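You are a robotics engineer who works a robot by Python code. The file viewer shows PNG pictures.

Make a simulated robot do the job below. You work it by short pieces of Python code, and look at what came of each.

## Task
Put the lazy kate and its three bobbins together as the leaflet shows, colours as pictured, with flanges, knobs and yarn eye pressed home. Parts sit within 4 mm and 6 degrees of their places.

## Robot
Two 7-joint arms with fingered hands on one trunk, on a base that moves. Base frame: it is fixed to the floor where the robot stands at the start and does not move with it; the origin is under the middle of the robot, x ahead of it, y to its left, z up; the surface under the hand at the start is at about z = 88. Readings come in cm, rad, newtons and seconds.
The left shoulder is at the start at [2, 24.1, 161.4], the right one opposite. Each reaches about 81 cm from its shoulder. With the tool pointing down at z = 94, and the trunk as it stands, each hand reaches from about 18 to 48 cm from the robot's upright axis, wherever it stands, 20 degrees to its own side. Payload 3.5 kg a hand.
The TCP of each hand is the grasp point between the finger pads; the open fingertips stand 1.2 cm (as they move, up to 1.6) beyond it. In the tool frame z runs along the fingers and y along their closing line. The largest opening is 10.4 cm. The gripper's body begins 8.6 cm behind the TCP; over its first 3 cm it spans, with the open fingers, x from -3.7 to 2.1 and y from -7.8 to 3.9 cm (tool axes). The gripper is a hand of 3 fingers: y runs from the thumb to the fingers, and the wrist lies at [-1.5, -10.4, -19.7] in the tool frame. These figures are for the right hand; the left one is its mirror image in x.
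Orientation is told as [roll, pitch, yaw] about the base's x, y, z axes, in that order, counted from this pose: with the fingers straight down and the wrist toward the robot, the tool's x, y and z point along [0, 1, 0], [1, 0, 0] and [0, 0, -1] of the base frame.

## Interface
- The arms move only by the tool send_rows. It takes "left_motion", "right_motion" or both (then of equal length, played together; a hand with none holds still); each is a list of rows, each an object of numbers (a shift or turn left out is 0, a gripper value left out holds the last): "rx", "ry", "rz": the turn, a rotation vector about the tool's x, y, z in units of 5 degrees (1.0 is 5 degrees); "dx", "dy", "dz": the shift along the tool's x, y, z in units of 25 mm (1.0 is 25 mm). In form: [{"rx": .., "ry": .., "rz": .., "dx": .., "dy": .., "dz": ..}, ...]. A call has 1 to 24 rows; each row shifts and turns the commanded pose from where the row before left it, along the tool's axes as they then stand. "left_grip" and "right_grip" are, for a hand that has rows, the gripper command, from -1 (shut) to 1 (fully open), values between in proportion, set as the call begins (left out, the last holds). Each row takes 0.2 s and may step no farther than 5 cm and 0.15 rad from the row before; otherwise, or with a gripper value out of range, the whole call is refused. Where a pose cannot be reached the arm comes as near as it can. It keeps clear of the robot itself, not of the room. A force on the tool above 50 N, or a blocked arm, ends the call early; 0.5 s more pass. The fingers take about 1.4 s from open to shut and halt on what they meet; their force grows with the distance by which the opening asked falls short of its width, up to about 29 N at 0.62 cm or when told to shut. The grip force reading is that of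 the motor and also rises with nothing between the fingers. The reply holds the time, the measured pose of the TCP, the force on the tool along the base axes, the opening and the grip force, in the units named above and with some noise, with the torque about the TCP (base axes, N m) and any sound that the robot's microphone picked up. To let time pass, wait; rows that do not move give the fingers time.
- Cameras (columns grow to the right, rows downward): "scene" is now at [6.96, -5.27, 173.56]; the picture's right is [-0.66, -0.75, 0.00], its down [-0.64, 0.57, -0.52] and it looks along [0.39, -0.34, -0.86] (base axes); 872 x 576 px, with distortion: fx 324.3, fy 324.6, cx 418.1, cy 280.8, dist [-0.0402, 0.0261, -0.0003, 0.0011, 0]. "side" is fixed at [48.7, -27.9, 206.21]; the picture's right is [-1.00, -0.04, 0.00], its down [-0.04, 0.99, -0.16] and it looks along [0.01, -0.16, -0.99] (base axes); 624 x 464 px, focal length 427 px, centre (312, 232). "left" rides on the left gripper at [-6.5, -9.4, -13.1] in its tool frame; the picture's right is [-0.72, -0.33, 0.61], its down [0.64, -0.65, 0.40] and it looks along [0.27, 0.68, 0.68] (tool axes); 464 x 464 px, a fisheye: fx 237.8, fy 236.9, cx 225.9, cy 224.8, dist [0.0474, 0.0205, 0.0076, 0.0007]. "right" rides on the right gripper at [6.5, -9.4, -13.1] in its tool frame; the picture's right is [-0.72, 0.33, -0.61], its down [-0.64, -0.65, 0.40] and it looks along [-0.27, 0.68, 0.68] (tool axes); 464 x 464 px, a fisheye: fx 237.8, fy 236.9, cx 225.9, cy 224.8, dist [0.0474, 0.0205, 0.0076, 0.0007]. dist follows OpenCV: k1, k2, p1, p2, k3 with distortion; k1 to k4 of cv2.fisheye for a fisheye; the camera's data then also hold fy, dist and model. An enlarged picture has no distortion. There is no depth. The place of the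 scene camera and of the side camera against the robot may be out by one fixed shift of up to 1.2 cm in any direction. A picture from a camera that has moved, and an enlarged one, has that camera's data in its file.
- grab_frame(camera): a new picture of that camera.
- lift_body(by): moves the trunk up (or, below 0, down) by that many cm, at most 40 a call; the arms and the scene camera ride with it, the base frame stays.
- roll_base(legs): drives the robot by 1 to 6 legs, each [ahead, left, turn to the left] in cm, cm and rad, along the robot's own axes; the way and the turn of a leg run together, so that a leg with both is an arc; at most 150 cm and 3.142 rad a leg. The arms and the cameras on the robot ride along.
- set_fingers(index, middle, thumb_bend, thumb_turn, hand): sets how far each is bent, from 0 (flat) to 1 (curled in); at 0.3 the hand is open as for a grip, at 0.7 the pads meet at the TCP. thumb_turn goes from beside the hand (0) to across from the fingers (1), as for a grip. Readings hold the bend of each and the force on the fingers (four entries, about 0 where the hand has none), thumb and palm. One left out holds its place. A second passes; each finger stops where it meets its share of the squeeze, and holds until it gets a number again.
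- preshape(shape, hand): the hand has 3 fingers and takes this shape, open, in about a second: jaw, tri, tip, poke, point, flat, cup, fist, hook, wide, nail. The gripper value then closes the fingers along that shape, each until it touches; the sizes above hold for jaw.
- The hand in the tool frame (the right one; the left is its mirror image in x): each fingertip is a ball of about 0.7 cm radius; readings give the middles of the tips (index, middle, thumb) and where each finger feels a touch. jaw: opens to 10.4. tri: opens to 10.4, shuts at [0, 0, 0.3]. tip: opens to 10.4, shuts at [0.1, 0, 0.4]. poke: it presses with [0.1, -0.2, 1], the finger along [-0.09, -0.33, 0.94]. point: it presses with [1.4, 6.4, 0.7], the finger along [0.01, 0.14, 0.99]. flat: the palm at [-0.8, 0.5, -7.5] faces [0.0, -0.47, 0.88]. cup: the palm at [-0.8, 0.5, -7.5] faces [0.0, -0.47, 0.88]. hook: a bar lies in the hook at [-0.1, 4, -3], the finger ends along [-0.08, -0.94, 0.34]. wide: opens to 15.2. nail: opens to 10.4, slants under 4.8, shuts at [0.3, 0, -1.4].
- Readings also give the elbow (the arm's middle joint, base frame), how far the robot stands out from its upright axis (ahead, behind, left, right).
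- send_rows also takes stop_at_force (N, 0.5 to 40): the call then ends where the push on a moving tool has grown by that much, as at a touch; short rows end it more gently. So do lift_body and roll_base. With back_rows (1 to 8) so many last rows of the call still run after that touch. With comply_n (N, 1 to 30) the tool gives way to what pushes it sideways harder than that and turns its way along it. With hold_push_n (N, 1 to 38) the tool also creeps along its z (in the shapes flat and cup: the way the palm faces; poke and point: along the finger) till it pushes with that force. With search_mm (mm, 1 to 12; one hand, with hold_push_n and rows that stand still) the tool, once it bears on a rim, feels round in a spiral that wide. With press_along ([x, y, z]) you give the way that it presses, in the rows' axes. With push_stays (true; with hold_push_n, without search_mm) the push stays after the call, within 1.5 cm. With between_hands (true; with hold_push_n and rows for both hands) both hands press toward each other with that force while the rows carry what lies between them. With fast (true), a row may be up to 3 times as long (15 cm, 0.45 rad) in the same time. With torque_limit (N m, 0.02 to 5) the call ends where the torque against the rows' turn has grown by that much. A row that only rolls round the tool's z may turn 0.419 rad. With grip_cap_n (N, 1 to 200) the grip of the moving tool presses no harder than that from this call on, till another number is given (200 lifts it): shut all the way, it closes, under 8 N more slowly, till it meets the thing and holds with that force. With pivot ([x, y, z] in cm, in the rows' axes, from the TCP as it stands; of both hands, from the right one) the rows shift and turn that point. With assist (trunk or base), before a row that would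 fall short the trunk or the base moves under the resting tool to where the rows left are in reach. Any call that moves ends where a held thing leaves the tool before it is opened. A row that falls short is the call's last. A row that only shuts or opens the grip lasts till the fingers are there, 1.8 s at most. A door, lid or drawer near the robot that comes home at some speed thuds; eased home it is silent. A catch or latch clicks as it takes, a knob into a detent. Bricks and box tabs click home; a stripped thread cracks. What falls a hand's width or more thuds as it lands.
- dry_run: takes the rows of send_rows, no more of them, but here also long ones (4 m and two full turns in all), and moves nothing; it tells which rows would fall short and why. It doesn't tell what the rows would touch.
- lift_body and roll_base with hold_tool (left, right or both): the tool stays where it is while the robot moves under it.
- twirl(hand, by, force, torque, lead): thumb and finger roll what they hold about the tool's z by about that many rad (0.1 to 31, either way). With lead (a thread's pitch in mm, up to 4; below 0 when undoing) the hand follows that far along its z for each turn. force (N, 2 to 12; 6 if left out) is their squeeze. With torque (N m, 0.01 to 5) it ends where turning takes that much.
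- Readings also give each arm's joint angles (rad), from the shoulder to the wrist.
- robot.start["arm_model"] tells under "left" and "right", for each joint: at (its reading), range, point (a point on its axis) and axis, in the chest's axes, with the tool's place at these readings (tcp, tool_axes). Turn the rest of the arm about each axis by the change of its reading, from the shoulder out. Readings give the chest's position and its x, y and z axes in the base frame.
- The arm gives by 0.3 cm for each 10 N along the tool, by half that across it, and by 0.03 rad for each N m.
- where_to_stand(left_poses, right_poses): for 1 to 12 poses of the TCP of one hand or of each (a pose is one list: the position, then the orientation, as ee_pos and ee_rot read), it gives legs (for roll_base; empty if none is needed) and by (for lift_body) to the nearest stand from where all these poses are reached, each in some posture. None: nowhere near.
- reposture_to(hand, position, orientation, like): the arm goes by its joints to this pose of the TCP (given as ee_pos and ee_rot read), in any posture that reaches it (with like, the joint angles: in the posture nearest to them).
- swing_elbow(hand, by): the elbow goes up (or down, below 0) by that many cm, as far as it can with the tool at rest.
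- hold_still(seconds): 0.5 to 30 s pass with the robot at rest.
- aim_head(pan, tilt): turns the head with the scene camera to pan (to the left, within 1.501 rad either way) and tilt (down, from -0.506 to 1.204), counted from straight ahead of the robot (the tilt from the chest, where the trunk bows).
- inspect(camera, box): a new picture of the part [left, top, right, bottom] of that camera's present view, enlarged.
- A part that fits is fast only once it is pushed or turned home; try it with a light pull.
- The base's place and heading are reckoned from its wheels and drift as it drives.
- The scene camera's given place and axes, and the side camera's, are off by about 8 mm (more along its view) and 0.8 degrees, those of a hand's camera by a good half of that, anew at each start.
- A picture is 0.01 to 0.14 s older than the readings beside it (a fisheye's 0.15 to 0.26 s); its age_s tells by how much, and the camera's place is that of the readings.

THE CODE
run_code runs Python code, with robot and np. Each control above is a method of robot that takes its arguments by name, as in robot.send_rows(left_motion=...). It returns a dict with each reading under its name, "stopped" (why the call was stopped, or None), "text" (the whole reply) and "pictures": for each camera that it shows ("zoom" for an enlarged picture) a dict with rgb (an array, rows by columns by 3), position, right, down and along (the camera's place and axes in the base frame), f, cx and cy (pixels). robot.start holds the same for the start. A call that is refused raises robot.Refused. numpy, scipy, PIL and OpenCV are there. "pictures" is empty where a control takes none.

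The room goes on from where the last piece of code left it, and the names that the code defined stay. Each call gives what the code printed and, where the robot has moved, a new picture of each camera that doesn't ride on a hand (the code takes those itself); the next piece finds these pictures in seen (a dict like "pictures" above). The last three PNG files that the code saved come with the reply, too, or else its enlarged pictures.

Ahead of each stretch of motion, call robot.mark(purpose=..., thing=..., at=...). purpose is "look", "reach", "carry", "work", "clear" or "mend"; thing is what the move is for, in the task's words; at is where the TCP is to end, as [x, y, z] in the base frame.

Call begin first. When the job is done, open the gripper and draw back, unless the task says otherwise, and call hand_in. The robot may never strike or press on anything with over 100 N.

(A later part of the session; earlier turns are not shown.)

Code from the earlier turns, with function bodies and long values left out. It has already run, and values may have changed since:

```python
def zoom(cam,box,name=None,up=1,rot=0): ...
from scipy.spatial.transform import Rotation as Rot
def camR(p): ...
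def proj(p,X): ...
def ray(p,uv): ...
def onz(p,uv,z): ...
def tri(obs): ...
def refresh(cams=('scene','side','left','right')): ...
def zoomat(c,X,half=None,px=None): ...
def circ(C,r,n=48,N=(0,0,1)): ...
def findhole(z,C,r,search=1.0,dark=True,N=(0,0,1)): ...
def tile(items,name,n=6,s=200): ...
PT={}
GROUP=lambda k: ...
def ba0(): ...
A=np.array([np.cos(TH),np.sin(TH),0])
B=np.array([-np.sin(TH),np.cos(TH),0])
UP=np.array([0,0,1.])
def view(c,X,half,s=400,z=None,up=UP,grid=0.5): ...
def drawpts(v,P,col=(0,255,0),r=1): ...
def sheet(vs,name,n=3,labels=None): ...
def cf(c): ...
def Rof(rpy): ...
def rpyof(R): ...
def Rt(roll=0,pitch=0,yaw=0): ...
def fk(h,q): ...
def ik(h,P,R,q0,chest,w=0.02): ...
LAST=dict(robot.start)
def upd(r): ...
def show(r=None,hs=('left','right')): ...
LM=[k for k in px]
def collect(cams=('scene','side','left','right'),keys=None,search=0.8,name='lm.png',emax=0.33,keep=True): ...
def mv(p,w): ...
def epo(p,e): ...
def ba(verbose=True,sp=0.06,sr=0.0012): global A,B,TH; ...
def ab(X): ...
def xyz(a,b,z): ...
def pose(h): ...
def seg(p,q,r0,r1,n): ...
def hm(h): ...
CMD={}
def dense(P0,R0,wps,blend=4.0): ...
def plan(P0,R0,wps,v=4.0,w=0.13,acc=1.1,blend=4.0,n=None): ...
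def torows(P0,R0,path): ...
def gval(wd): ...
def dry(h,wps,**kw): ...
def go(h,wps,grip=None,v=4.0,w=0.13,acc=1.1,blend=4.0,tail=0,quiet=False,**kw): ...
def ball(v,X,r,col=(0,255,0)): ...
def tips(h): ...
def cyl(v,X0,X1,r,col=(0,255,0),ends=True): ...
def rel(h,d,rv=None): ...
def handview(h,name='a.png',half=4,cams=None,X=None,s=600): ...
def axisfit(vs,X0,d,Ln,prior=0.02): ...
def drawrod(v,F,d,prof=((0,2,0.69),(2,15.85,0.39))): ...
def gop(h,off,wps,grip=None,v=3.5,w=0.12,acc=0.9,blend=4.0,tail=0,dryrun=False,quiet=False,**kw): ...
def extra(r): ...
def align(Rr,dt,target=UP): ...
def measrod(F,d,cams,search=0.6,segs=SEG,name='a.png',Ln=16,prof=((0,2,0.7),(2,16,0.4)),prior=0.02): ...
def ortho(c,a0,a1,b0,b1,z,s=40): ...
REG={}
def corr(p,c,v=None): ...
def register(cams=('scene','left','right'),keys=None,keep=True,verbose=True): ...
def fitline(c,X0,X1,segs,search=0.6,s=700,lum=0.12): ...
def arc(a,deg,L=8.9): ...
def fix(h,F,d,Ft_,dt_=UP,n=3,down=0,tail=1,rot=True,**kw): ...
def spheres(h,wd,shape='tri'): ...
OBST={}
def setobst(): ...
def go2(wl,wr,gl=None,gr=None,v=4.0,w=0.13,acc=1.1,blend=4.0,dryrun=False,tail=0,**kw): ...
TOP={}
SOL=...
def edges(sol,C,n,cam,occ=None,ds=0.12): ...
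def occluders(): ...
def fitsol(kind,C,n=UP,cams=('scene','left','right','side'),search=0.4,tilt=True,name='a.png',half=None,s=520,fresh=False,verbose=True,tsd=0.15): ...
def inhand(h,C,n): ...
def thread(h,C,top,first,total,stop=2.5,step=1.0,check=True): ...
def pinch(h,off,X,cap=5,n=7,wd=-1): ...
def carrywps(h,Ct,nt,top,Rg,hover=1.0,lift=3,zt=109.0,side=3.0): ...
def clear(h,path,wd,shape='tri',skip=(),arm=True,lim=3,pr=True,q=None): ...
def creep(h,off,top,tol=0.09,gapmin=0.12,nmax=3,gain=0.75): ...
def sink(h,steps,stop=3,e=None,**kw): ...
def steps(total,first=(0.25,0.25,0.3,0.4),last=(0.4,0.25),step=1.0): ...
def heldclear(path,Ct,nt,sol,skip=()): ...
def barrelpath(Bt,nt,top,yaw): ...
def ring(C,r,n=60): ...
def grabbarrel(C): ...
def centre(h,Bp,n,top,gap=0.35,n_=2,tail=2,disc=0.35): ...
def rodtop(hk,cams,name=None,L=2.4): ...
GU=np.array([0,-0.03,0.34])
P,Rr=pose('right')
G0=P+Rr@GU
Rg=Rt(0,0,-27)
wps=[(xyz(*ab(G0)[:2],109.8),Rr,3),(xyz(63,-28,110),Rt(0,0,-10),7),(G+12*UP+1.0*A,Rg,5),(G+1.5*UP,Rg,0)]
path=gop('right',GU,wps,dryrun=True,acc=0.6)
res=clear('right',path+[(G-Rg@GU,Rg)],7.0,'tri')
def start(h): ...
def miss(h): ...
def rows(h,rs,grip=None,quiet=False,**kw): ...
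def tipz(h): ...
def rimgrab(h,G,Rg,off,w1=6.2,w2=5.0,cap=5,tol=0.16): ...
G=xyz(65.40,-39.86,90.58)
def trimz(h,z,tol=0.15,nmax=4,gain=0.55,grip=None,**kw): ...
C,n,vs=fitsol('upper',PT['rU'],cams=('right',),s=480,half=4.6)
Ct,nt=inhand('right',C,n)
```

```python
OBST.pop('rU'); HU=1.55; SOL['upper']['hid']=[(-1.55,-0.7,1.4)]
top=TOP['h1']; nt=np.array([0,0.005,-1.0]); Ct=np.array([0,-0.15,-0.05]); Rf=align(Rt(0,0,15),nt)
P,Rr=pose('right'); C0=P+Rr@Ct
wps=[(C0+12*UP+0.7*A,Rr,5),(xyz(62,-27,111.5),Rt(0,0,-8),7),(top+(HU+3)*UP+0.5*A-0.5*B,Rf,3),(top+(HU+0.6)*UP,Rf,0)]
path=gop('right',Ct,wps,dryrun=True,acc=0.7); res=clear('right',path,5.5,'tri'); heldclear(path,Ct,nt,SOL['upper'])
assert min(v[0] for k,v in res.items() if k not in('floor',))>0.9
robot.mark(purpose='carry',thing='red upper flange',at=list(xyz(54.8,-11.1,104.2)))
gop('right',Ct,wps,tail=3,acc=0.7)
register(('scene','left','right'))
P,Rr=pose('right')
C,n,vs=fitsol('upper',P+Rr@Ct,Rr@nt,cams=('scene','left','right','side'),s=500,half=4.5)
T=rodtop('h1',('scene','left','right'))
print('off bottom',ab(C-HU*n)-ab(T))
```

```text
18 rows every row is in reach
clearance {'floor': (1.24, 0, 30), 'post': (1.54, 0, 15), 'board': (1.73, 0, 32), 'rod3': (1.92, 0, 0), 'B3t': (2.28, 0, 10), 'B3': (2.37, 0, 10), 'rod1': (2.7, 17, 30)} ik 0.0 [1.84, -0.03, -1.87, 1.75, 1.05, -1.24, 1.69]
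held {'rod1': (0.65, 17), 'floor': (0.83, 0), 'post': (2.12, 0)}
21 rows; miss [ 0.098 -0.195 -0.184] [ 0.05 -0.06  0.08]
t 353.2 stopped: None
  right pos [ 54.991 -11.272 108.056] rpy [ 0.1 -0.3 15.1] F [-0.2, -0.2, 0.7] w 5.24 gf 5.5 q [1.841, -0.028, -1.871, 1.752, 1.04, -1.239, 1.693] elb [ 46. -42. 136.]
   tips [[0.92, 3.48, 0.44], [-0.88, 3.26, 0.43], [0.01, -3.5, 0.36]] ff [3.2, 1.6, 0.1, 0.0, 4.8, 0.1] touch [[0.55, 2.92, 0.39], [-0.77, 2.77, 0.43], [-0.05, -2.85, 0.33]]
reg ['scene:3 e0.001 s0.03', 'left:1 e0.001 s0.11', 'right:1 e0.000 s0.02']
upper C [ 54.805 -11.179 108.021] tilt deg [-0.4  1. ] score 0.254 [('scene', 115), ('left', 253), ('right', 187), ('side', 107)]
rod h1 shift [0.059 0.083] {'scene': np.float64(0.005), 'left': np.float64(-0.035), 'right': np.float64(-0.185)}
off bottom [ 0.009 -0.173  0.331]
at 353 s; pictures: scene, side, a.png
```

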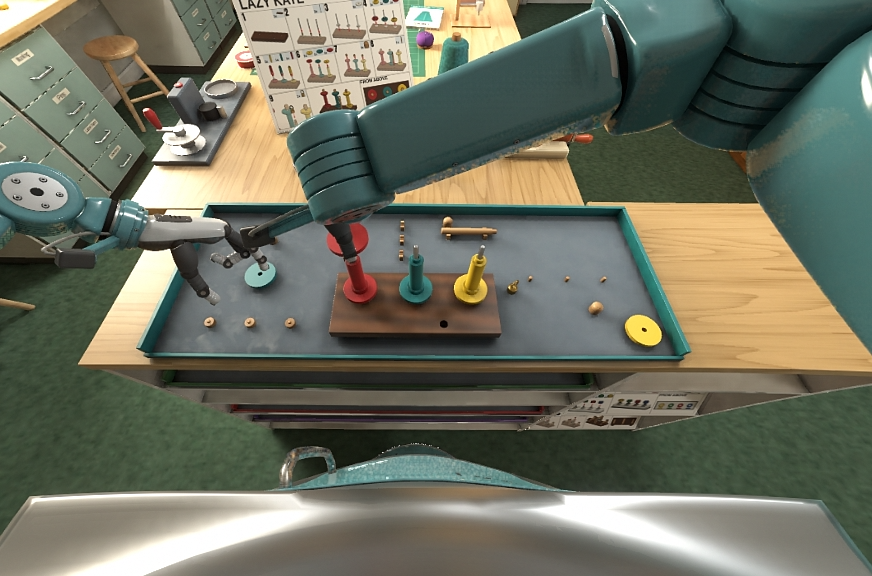

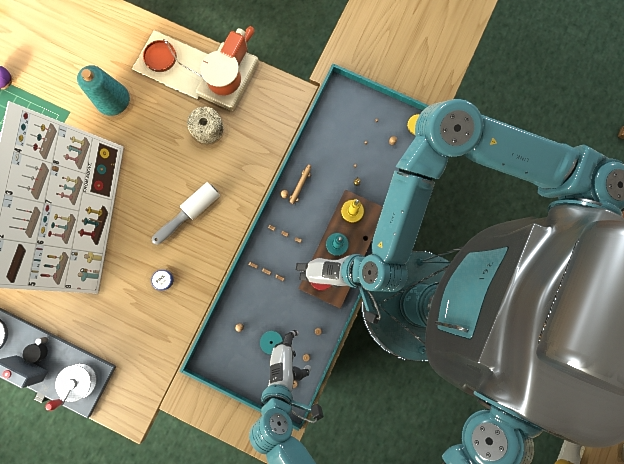

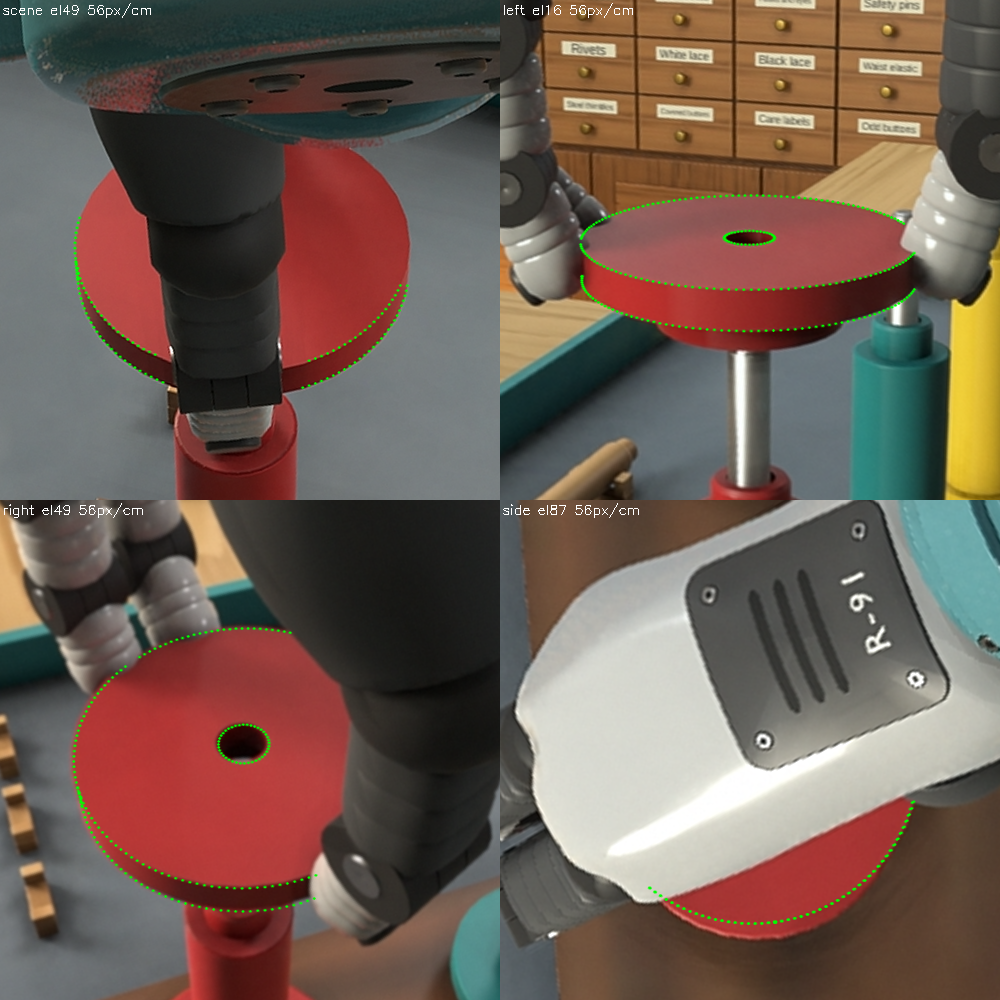

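```python
e=top-(C-HU*n); gap=-e[2]; e[2]=0
r=sink('right',[0.2,0.3,0.3,0.3,0.4,0.5,0.5,0.4,0.3,0.3,0.25,0.25,0.25],e=e*1.3,stop=3)
register(('scene','left','right'))
P,Rr=pose('right')
C,n,vs=fitsol('upper',P+Rr@Ct,cams=('scene','left','right'),s=500,half=4.5)
sheet([view('left',xyz(54.77,-11.1,103),3.2,700)],'b.png',1)
```

```text
>> heard: snap | stopped in row 13 (right hand): the force on the tool changed by as much as was asked; the commanded pose now lies on the row's line, as far along as the tool got
t 356.4 stopped: stopped in row 13 (right hand): the force on the tool changed by as much as was asked; the commanded pose now lies on the row's line, as far along as the tool got
  right pos [ 54.918 -11.151 104.096] rpy [ 0.1 -0.3 15. ] F [0.8, -0.6, 0.6] w 5.25 gf 5.2 q [1.705, -0.026, -1.869, 1.726, 0.913, -1.269, 1.689] elb [ 47. -42. 132.]
   tips [[0.92, 3.48, 0.44], [-0.88, 3.26, 0.43], [0.01, -3.5, 0.36]] ff [3.2, 1.7, 0.1, 0.0, 5.1, 0.0] tq [0.0, 0.03, 0.01]
reg ['scene:3 e0.002 s0.02', 'left:1 e0.001 s0.09', 'right:2 e0.002 s0.14']
upper C [ 54.889 -11.091 104.22 ] tilt deg [ 0.7 -0.3] score 0.238 [('left', 247), ('right', 185)]
at 356 s; pictures: scene, side, a.png, b.png
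```

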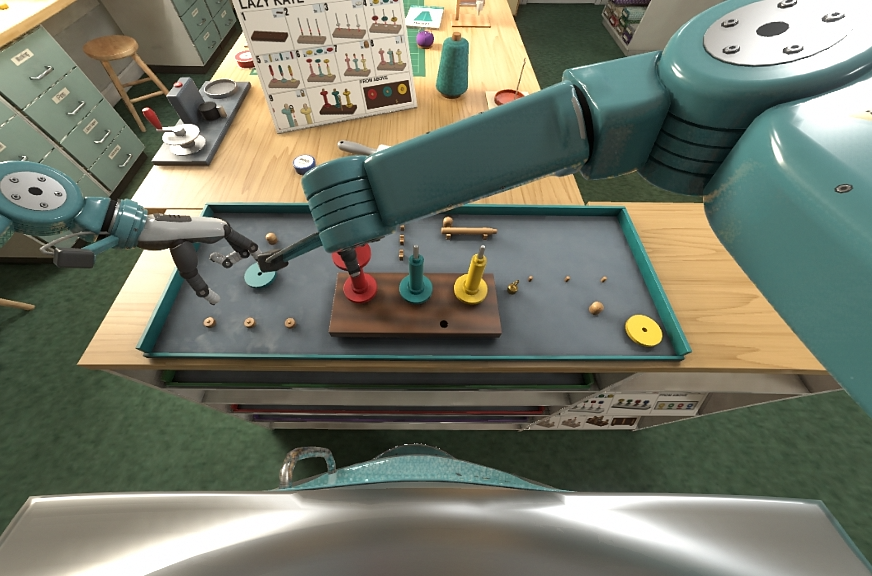

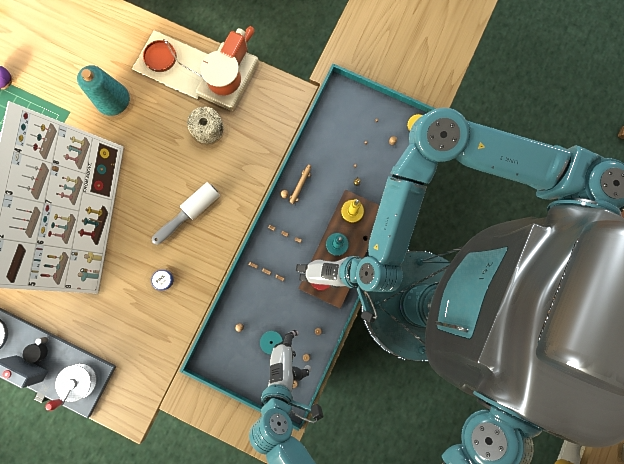

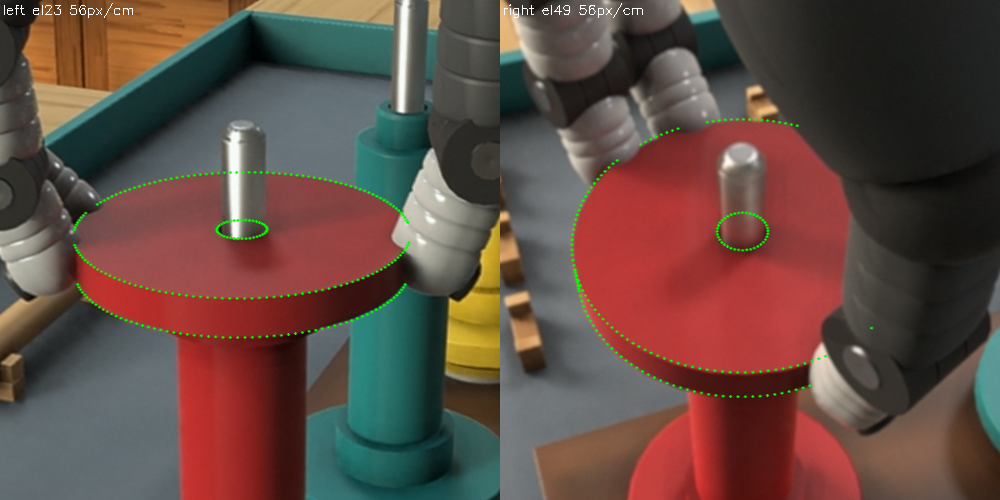

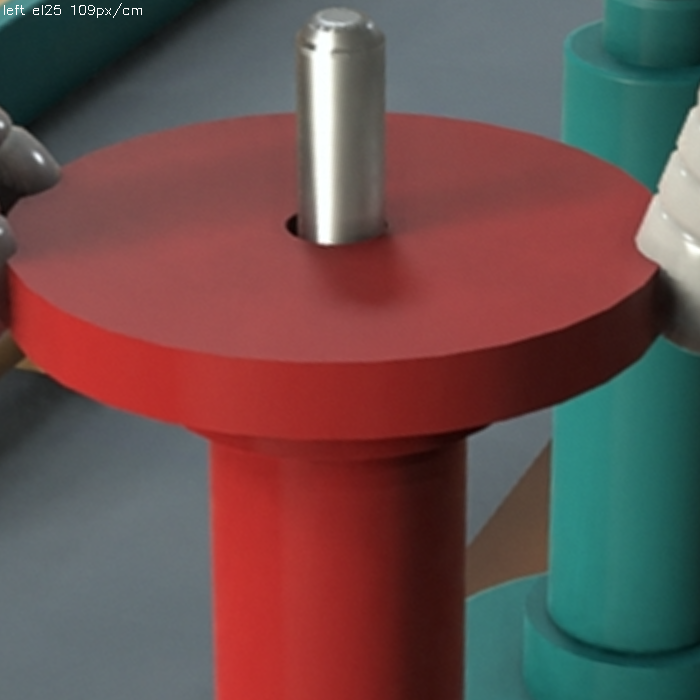

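```python
robot.mark(purpose='work',thing='red upper flange',at=list(pose('right')[0]))
r=rows('right',[rel('right',0.3*UP),rel('right',0.3*UP),{}],stop_at_force=3)
register(('scene','left'))
sheet([view('left',xyz(54.77,-11.1,99.5),7,800),view('left',xyz(54.77,-11.1,95),3.2,800)],'b.png',2)
```

```text
t 357.2 stopped: None
  right pos [ 54.877 -11.233 104.686] rpy [ 0.2 -0.3 15. ] F [-0.6, -0.8, -0.7] w 5.25 gf 5.8 q [1.712, -0.023, -1.861, 1.733, 0.922, -1.274, 1.684] elb [ 47. -42. 133.]
   tips [[0.92, 3.48, 0.44], [-0.88, 3.26, 0.43], [0.01, -3.5, 0.36]] ff [3.2, 1.7, 0.0, 0.1, 5.0, 0.1] tq [-0.04, -0.04, 0.02]
reg ['scene:3 e0.001 s0.00', 'left:1 e0.001 s0.09']
at 357 s; pictures: scene, side, b.png
```

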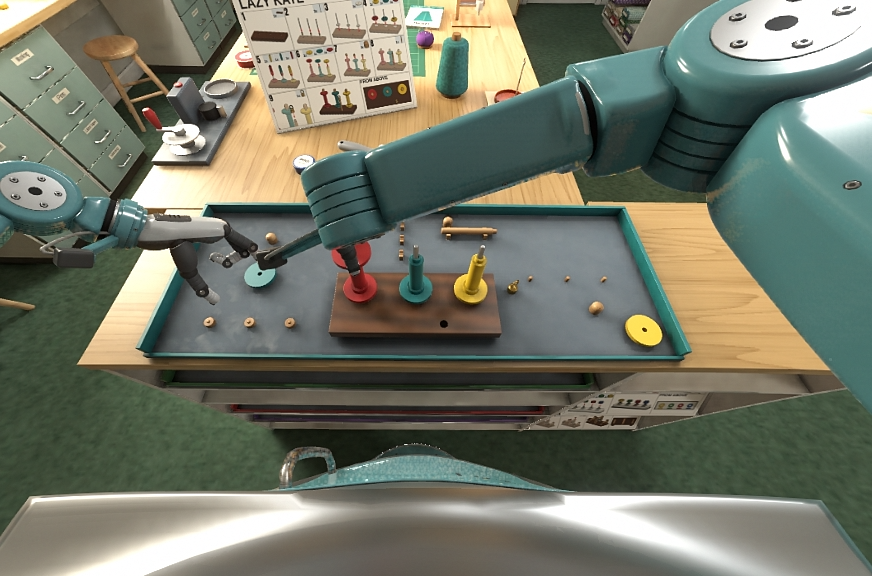

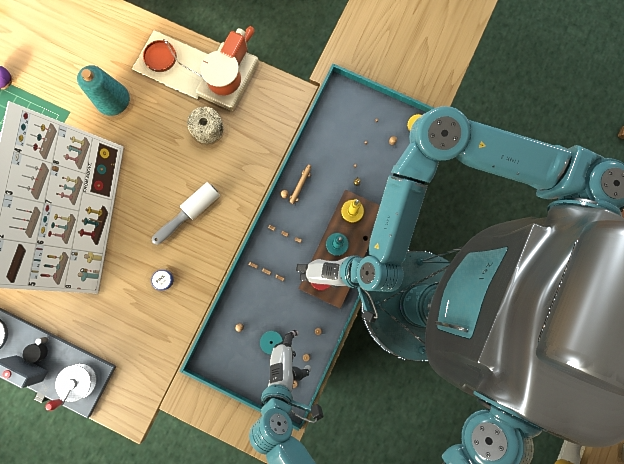

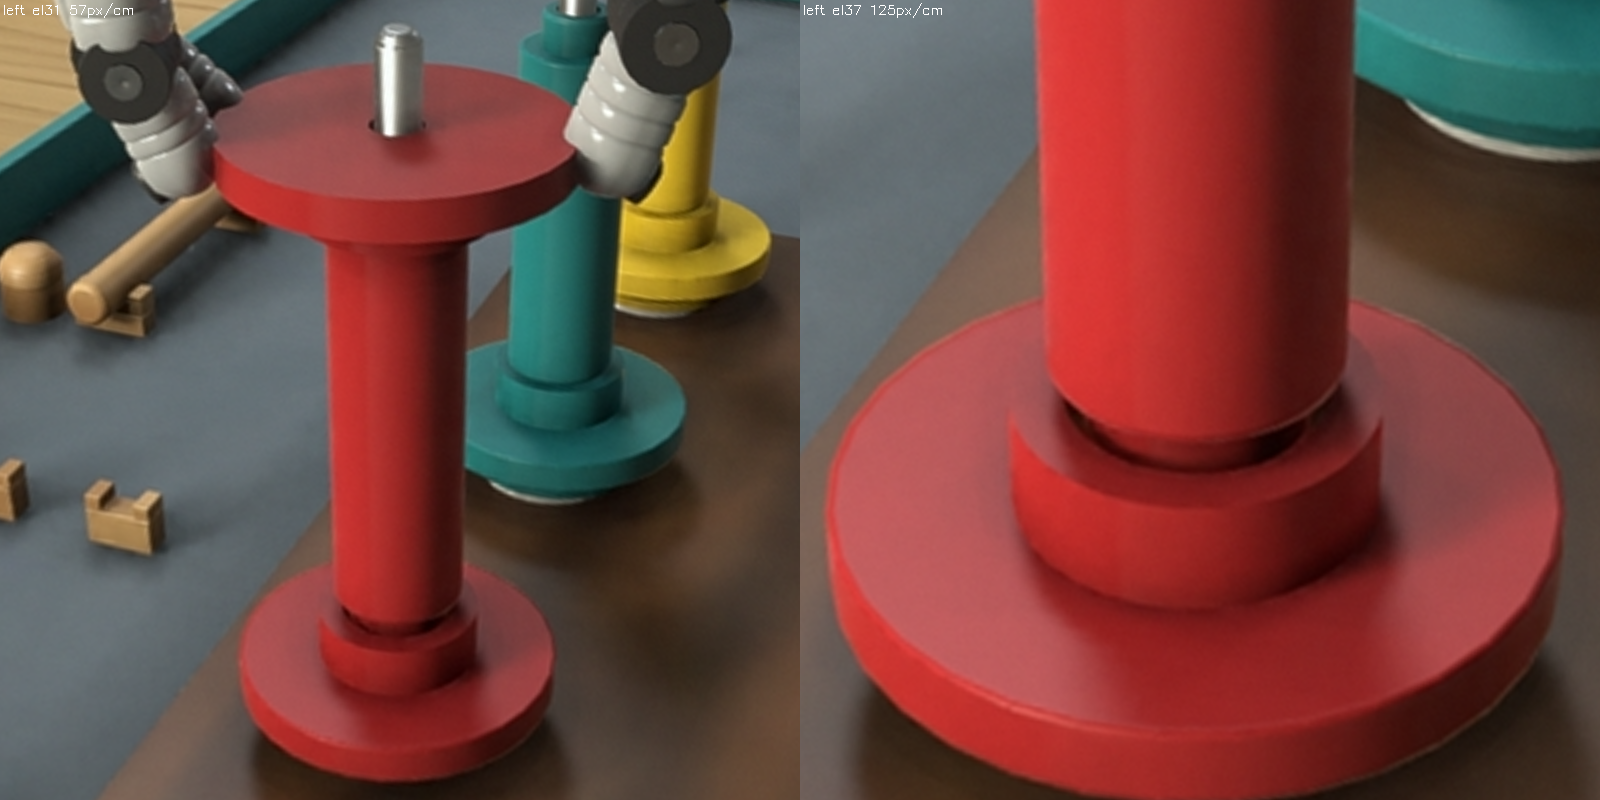

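```python
r=rows('right',[rel('right',-0.35*UP),rel('right',-0.25*UP),rel('right',-0.2*UP),rel('right',-0.15*UP)],stop_at_force=3,quiet=True)
OBST['U1']=(54.77,-11.1,103.4,104.2,3.0)
robot.mark(purpose='clear',thing='red upper flange',at=list(pose('right')[0]+5*UP))
rows('right',[{},{}],grip=gval(6.9),quiet=True)
G=xyz(*ab(PT['yU'])[:2],90.55); Rg=Rt(0,0,-4)
P,Rr=pose('right'); G0=P+Rr@GU
wps=[(xyz(*ab(G0)[:2],110),Rr,3),(xyz(53,-40,109.5),Rt(0,0,0),8),(G+9*UP,Rg,5),(G+1.6*UP,Rg,0)]
path=gop('right',GU,wps,dryrun=True,acc=0.6,v=3.9); res=clear('right',path+[(G-Rg@GU,Rg)],6.8,'tri'); print([ab(p[0]).round(1).tolist() for p in path])
```

```text
>> stopped in row 4 (right hand): the force on the tool changed by as much as was asked; the commanded pose now lies on the row's line, as far along as the tool got
24 rows every row is in reach
clearance {'front': (-0.04, 24, 30), 'U1': (0.22, 0, 30), 'yU': (0.37, 24, 30), 'floor': (0.59, 24, 30), 'rwall': (1.6, 24, 24), 'B1': (2.42, 0, 30), 'B1t': (2.52, 0, 30), 'rod1': (2.81, 0, 30)} ik 0.0 [1.62, 1.53, -2.35, 2.09, 0.25, -0.6, 1.45]
[[55.0, -11.2, 104.5], [55.0, -11.2, 105.4], [55.0, -11.2, 106.9], [55.0, -11.5, 109.0], [54.8, -13.6, 110.3], [54.6, -16.8, 110.2], [54.3, -20.6, 110.2], [54.1, -24.3, 110.1], [53.8, -28.0, 110.0], [53.6, -31.7, 110.0], [53.3, -35.5, 109.8], [52.9, -39.1, 109.2], [52.3, -42.7, 108.3], [51.7, -46.2, 107.1], [51.0, -49.5, 105.7], [50.3, -52.9, 104.2], [49.5, -56.3, 102.7], [48.8, -59.5, 101.2], [48.3, -61.8, 99.2], [48.1, -62.7, 96.9], [48.1, -62.7, 94.9], [48.1, -62.7, 93.5], [48.1, -62.7, 92.7], [48.1, -62.7, 92.5]]
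at 360 s; pictures: scene, side
```

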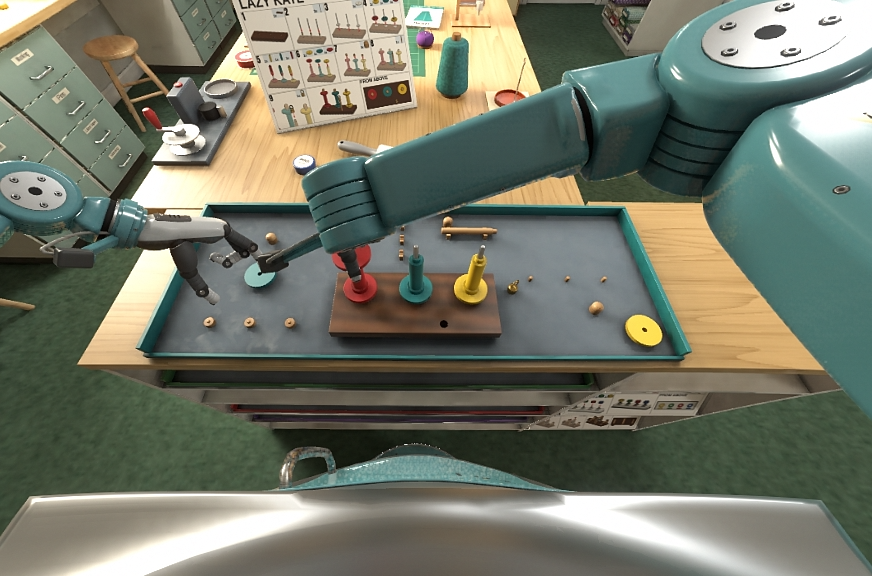

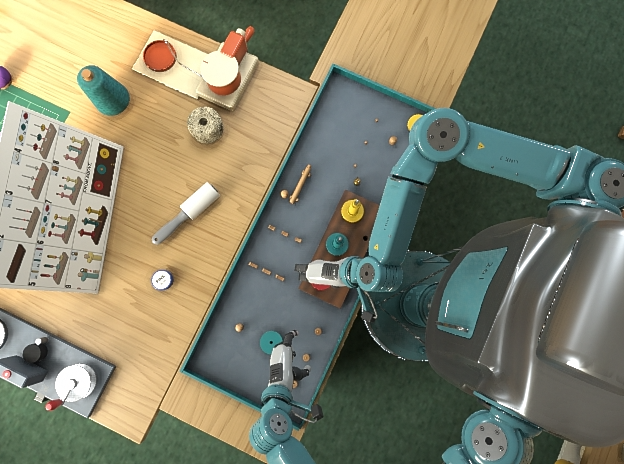

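```python
wps[0]=(xyz(54.8,ab(G0)[1],110),Rr,3)
robot.mark(purpose='reach',thing='yellow upper flange',at=list(G))
gop('right',GU,wps,acc=0.6,v=3.9,tail=2)
register(('scene','left','right')); LM.remove('yU')
C,n,vs=fitsol('upper',PT['yU'],cams=('scene','right','side'),s=500,half=6,tilt=False)
REG.pop('right',None)
Ch,nh,vs=fitsol('upper',PT['yU'],cams=('right',),s=520,tilt=False,name=None)
C1,n1,vs=fitsol('upper',xyz(54.77,-11.1,104.2),cams=('scene','left','side'),s=400,half=4,name='b.png')
print([ab(t) for t in tips('right')])
```

```text
26 rows; miss [-0.274  0.098 -0.094] [ 0.18 -0.03  0.  ]
t 365.7 stopped: None
  right pos [ 47.859 -62.633  92.396] rpy [ 0.2  0.1 -4. ] F [0.0, 0.2, 0.3] w 6.79 gf 0.1 q [1.553, 1.567, -2.232, 2.126, 0.323, -0.623, 1.358] elb [ 19. -76. 129.]
   tips [[0.85, 4.05, 0.42], [-0.88, 4.04, 0.4], [-0.06, -4.16, 0.32]] ff [0.1, 0.0, 0.0, 0.0, 0.1, 0.1] touch None
reg ['scene:3 e0.001 s0.01', 'left:1 e0.001 s0.09', 'right:1 e0.001 s0.06']
upper C [ 48.093 -62.71   90.804] tilt deg [0. 0.] score 0.29 [('scene', 292), ('right', 232), ('side', 293)]
upper C [ 48.081 -62.703  90.931] tilt deg [0. 0.] score 0.255 [('right', 234)]
upper C [ 54.807 -11.14  104.195] tilt deg [ 0.2 -0.1] score 0.278 [('scene', 291), ('left', 290), ('side', 292)]
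[array([ 51.958, -62.066,  91.975]), array([ 51.828, -63.791,  91.99 ]), array([ 43.705, -62.402,  92.08 ])]
at 366 s; pictures: scene, side, a.png, b.png
```

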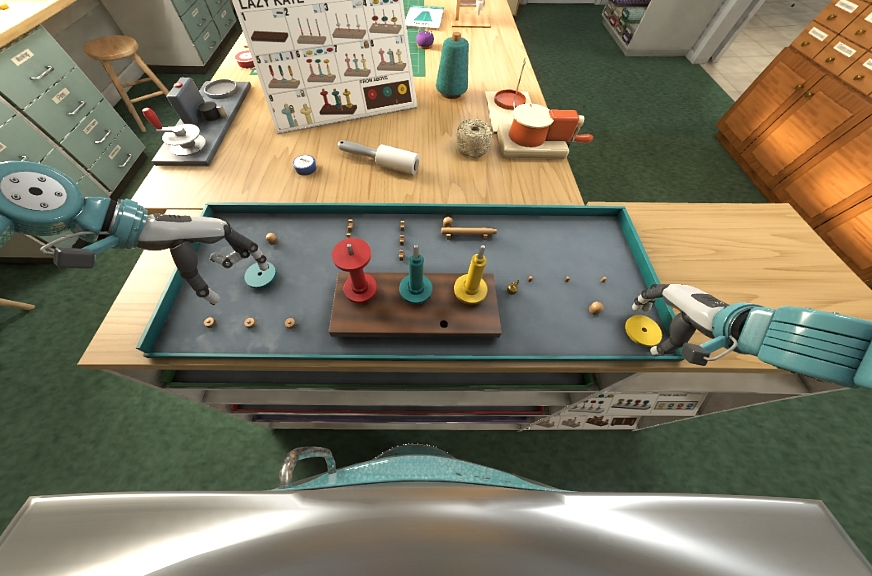

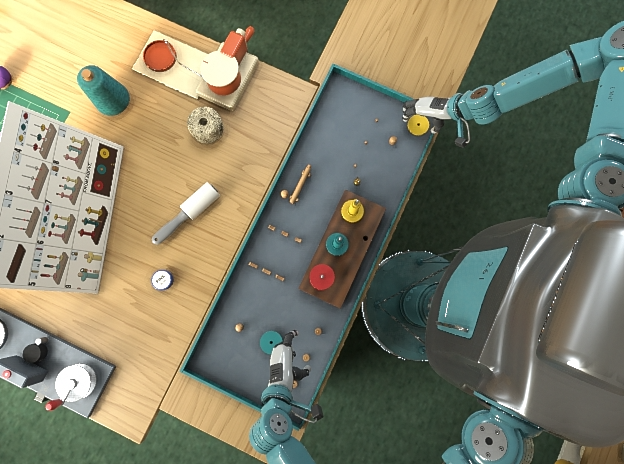

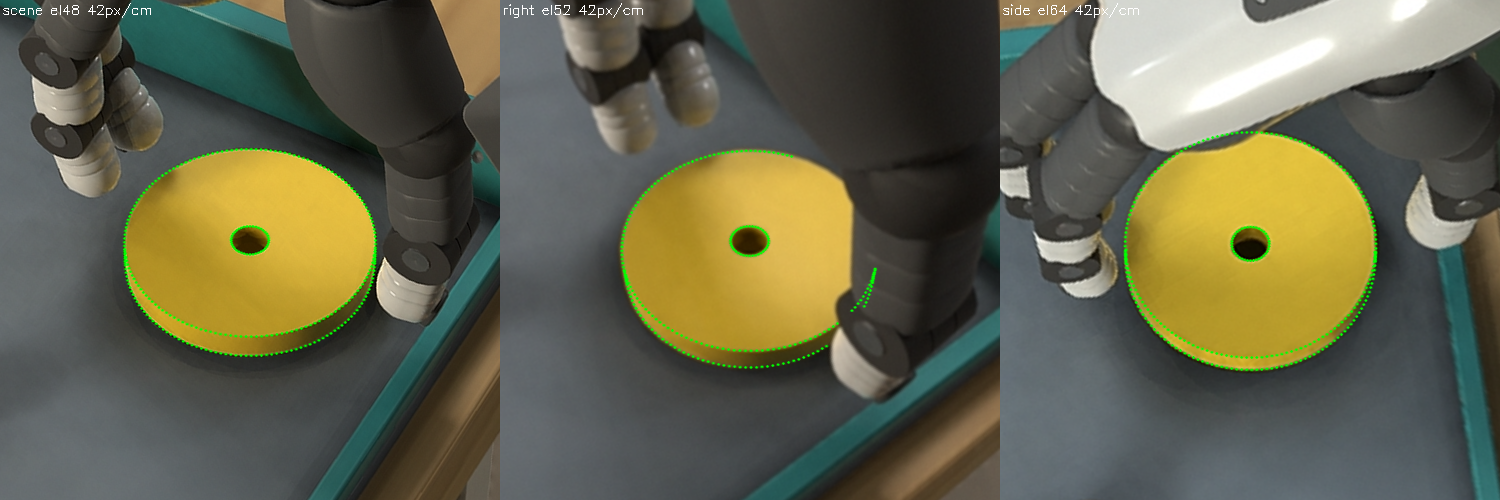

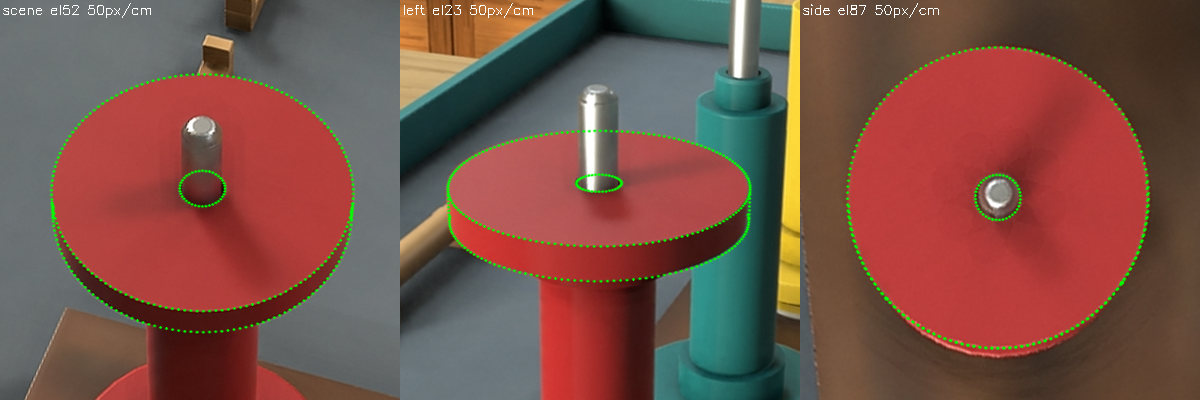

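```python
def rimgrab(h,G,Rg,off,w2=5.0,cap=5.5,tol=0.17):
    gop(h,off,[(G-0.6*miss(h),Rg,0)],tail=2,quiet=True,acc=0.5,stop_at_force=2.5)
    print('tips',tipz(h),'want',ab(G))
    if not trimz(h,ab(G)[2],tol): return False
    rows(h,[{}]*5,grip=gval(w2),grip_cap_n=cap); print([ab(t) for t in tips(h)]); return True
G=xyz(48.13,-62.70,90.63)
ok=rimgrab('right',G,Rg,GU)
refresh(('scene','right')); REG.pop('right',None)
C,n,vs=fitsol('upper',Ch,cams=('right',),s=480,half=4.6)
Ct,nt=inhand('right',C,n); print(Ct,nt)
```

```text
>> stopped in row 6 (right hand): the force on the tool changed by as much as was asked; the commanded pose now lies on the row's line, as far along as the tool got
tips [ 47.958 -62.684  90.617] want [ 48.13 -62.7   90.63]
t 369.2 stopped: None
  right pos [ 48.07  -62.695  90.916] rpy [ 0.2  0.  -4. ] F [1.5, 0.6, 1.2] w 5.31 gf 5.5 q [1.518, 1.527, -2.246, 2.087, 0.248, -0.604, 1.445] elb [ 20. -76. 129.]
   tips [[0.87, 3.26, 0.42], [-0.84, 3.24, 0.31], [0.0, -3.43, 0.25]] ff [2.6, 2.0, 0.0, 0.0, 4.4, 0.0] tq [0.02, -0.01, 0.0]
[array([ 51.383, -62.054,  90.499]), array([ 51.244, -63.758,  90.604]), array([ 44.649, -62.456,  90.666])]
upper C [ 47.909 -62.693  90.91 ] tilt deg [-0.1 -0.2] score 0.269 [('right', 174)]
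[-0.008 -0.161  0.007] [-0.    -0.002 -1.   ]
at 369 s; pictures: scene, side, a.png
```

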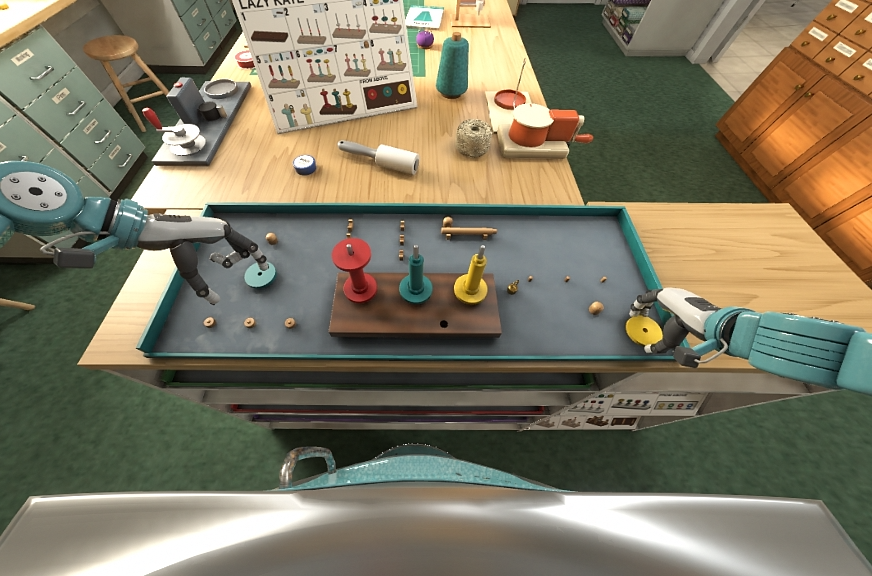

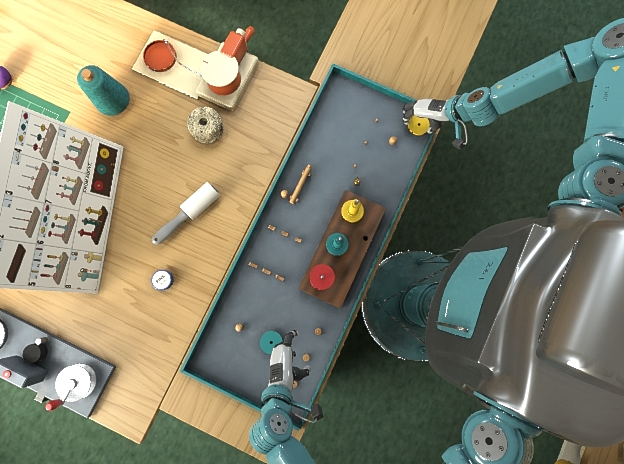

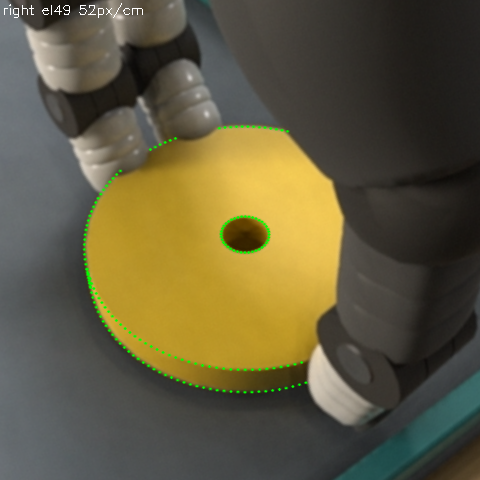

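```python
OBST.pop('yU'); top=TOP['h3']; Rf=align(Rt(0,0,8),nt)
P,Rr=pose('right'); C0=P+Rr@Ct
wps=[(C0+7*UP+0.3*A,Rr,4),(top+(HU+4)*UP-1.5*A-7*B,Rf,6),(top+(HU+2.5)*UP,Rf,2),(top+(HU+0.6)*UP,Rf,0)]
path=gop('right',Ct,wps,dryrun=True,acc=0.7); res=clear('right',path,5.5,'tri'); heldclear(path,Ct,nt,SOL['upper'])
assert min(v[0] for k,v in res.items() if k not in('floor','front'))>0.9
robot.mark(purpose='carry',thing='yellow upper flange',at=list(xyz(54.8,-31.1,104.2)))
gop('right',Ct,wps,tail=3,acc=0.7)
register(('scene','left','right'))
P,Rr=pose('right')
C,n,vs=fitsol('upper',P+Rr@Ct,Rr@nt,cams=('scene','left','right','side'),s=500,half=4.5)
print('off bottom',ab(C-HU*n)-ab(top))
```

```text
18 rows every row is in reach
clearance {'front': (0.61, 0, 30), 'floor': (1.02, 0, 30), 'rwall': (1.7, 0, 24), 'rod3': (2.74, 17, 30)} ik 0.0 [1.76, 0.64, -1.82, 2.24, 0.89, -1.34, 1.59]
held {'floor': (0.55, 0), 'rod3': (0.65, 17), 'rwall': (0.71, 1), 'front': (1.4, 0)}
21 rows; miss [-0.025 -0.039  0.05 ] [-0.01  0.12 -0.14]
t 373.5 stopped: None
  right pos [ 54.881 -31.141 108.346] rpy [-0.1  0.2  7.9] F [-0.4, 0.5, -0.6] w 5.29 gf 5.8 q [1.745, 0.649, -1.773, 2.246, 0.902, -1.372, 1.573] elb [ 42. -62. 133.]
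   tips [[0.87, 3.26, 0.42], [-0.84, 3.24, 0.31], [0.0, -3.43, 0.25]] ff [2.6, 2.0, 0.0, 0.1, 4.3, 0.0] touch [[0.64, 2.82, 0.39], [-0.75, 2.81, 0.42], [-0.05, -2.96, 0.27]]
reg ['scene:2 e0.000 s0.00', 'left:1 e0.001 s0.09', 'right:1 e0.001 s0.05']
upper C [ 54.914 -31.253 108.303] tilt deg [-1.1  0.6] score 0.225 [('left', 220), ('right', 168), ('side', 157)]
off bottom [ 0.196 -0.137  0.614]
at 374 s; pictures: scene, side, a.png
```

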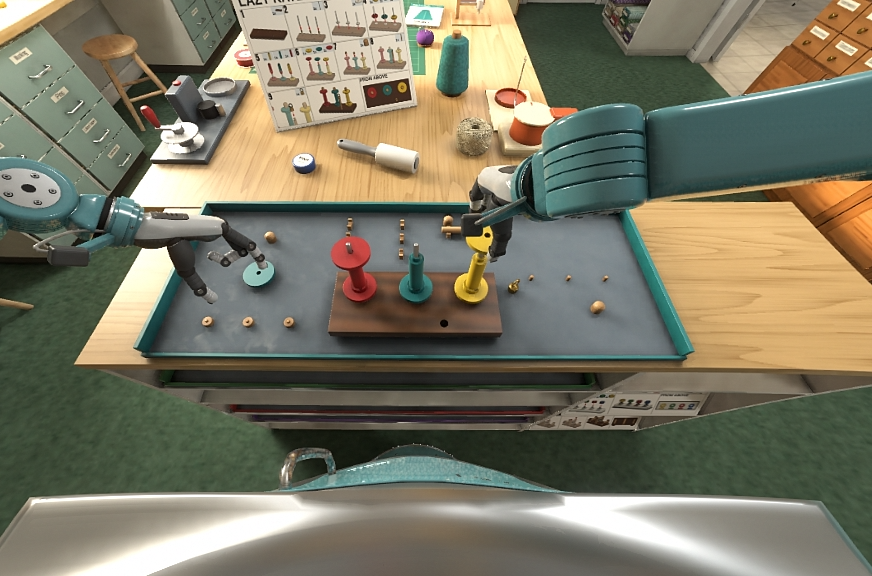

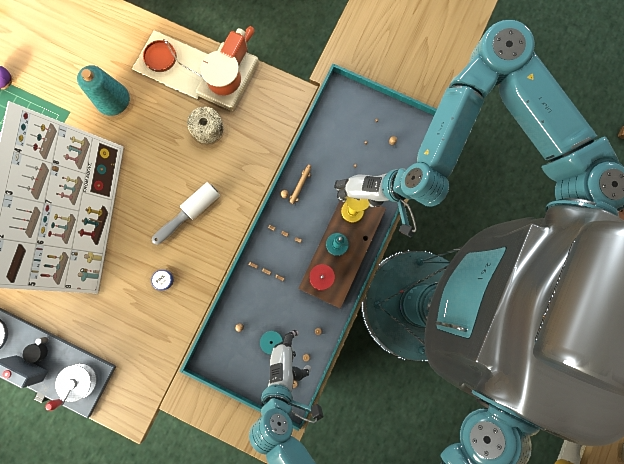

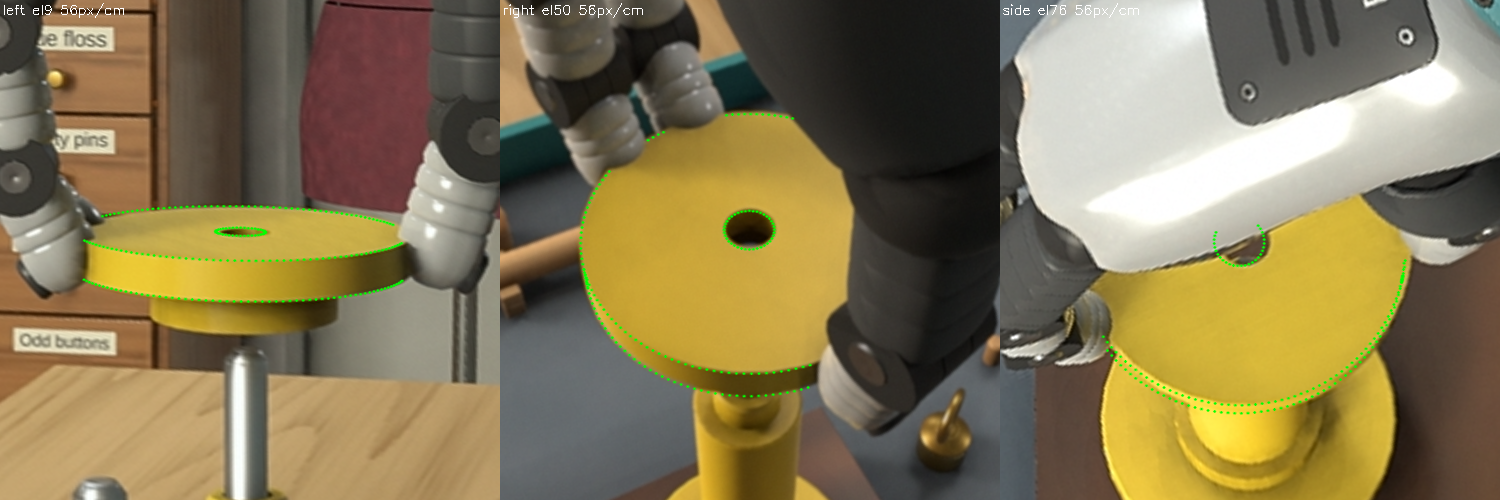

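```python
e=-0.1*A+0.08*B
r=sink('right',[0.25,0.3,0.3,0.3,0.4,0.5,0.5,0.5,0.4,0.3,0.25,0.25,0.25,0.25,0.2],e=e*2,stop=3.5)
register(('scene','left','right'))
P,Rr=pose('right')
C,n,vs=fitsol('upper',P+Rr@Ct,cams=('scene','left','right'),s=500,half=4.5)
```

```text
>> heard: snap | stopped in row 14 (right hand): the force on the tool changed by as much as was asked; the commanded pose now lies on the row's line, as far along as the tool got
t 376.7 stopped: stopped in row 14 (right hand): the force on the tool changed by as much as was asked; the commanded pose now lies on the row's line, as far along as the tool got
  right pos [ 54.714 -31.005 104.206] rpy [-0.1  0.2  7.9] F [-0.5, -0.3, 0.1] w 5.27 gf 5.4 q [1.644, 0.632, -1.824, 2.222, 0.766, -1.349, 1.609] elb [ 43. -61. 130.]
   tips [[0.94, 3.15, 0.37], [-0.84, 3.24, 0.31], [0.0, -3.43, 0.25]] ff [2.5, 2.1, 0.0, 0.1, 4.3, 0.0] tq [-0.01, -0.04, -0.04]
reg ['scene:2 e0.001 s0.02', 'left:1 e0.001 s0.09', 'right:1 e0.001 s0.08']
upper C [ 54.766 -31.118 104.195] tilt deg [0.  0.1] score 0.23 [('left', 218), ('right', 167)]
at 377 s; pictures: scene, side, a.png
```

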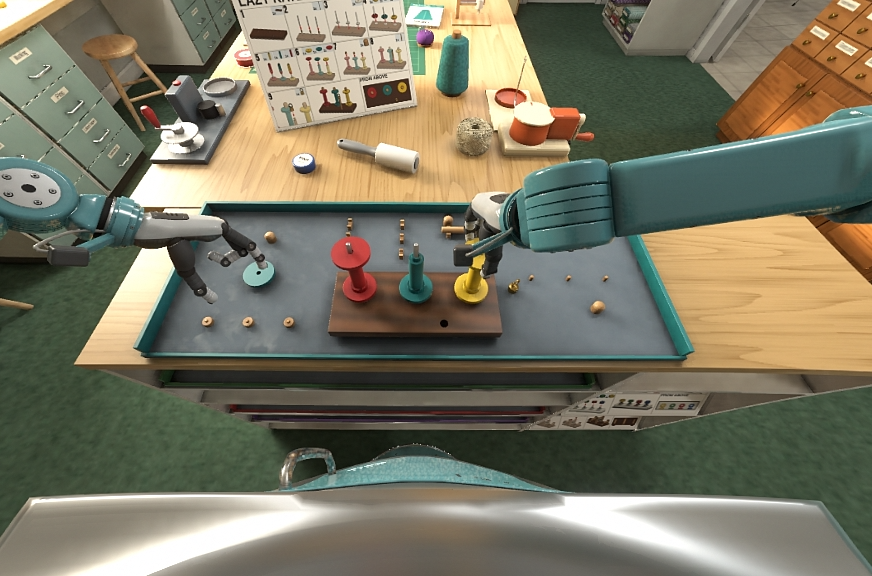

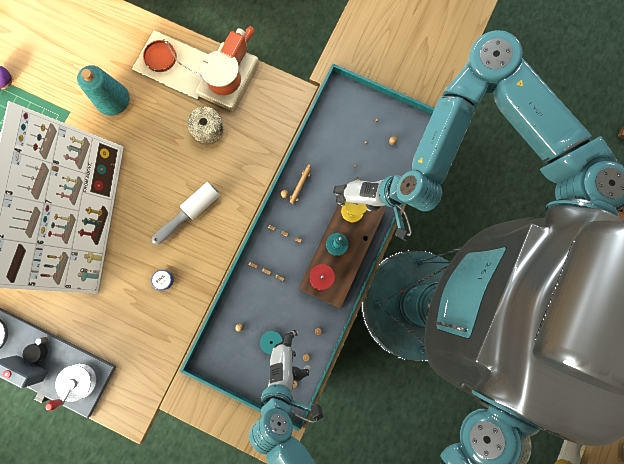

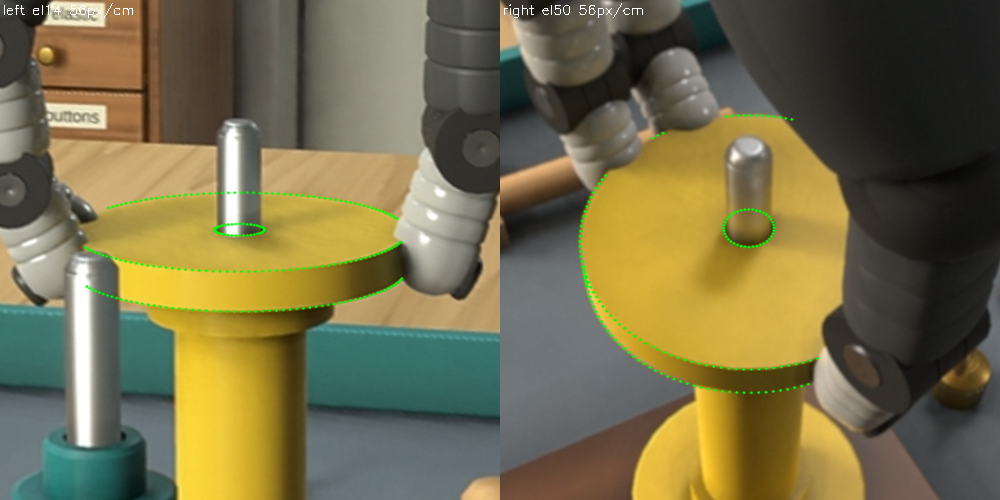

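```python
OBST['U3']=(54.77,-31.12,103.4,104.2,3.0)
robot.mark(purpose='clear',thing='yellow upper flange',at=list(xyz(54,-50,104)))
rows('right',[{},{}],grip=gval(7.1),quiet=True)
P,Rr=pose('right')
wr=[(P+5.5*UP,Rr,3),(xyz(54.5,-43,109),Rt(10,0,22),5),(xyz(54,-50,104),Rt(25,0,42),0)]
G=xyz(*ab(PT['tU'])[:2],90.55); Rg=Rt(0,0,-10)
wl=[(G+7*UP-Rg@GU,Rt(-4,0,-15),3),(G+1.6*UP-Rg@GU,Rg,0)]
paths=go2(wl,wr,dryrun=True,v=3.0,w=0.12,acc=0.6)
r1=clear('left',paths['left']+[(G-Rg@GU,Rg)],7.1,'tri'); r2=clear('right',paths['right'],7.1,'tri')
```

```text
14 every row is in reach
clearance {'tU': (0.52, 14, 30), 'floor': (0.59, 14, 30), 'k1': (2.05, 14, 24)} ik 0.0 [0.81, 1.12, -1.22, 1.84, 0.66, -0.77, 0.8]
clearance {'U3': (0.58, 0, 22), 'B3': (2.77, 0, 22), 'B3t': (2.9, 0, 22)} ik 0.0 [1.49, 1.3, -1.7, 1.75, 2.18, -0.85, -0.46]
at 378 s; pictures: scene, side
```

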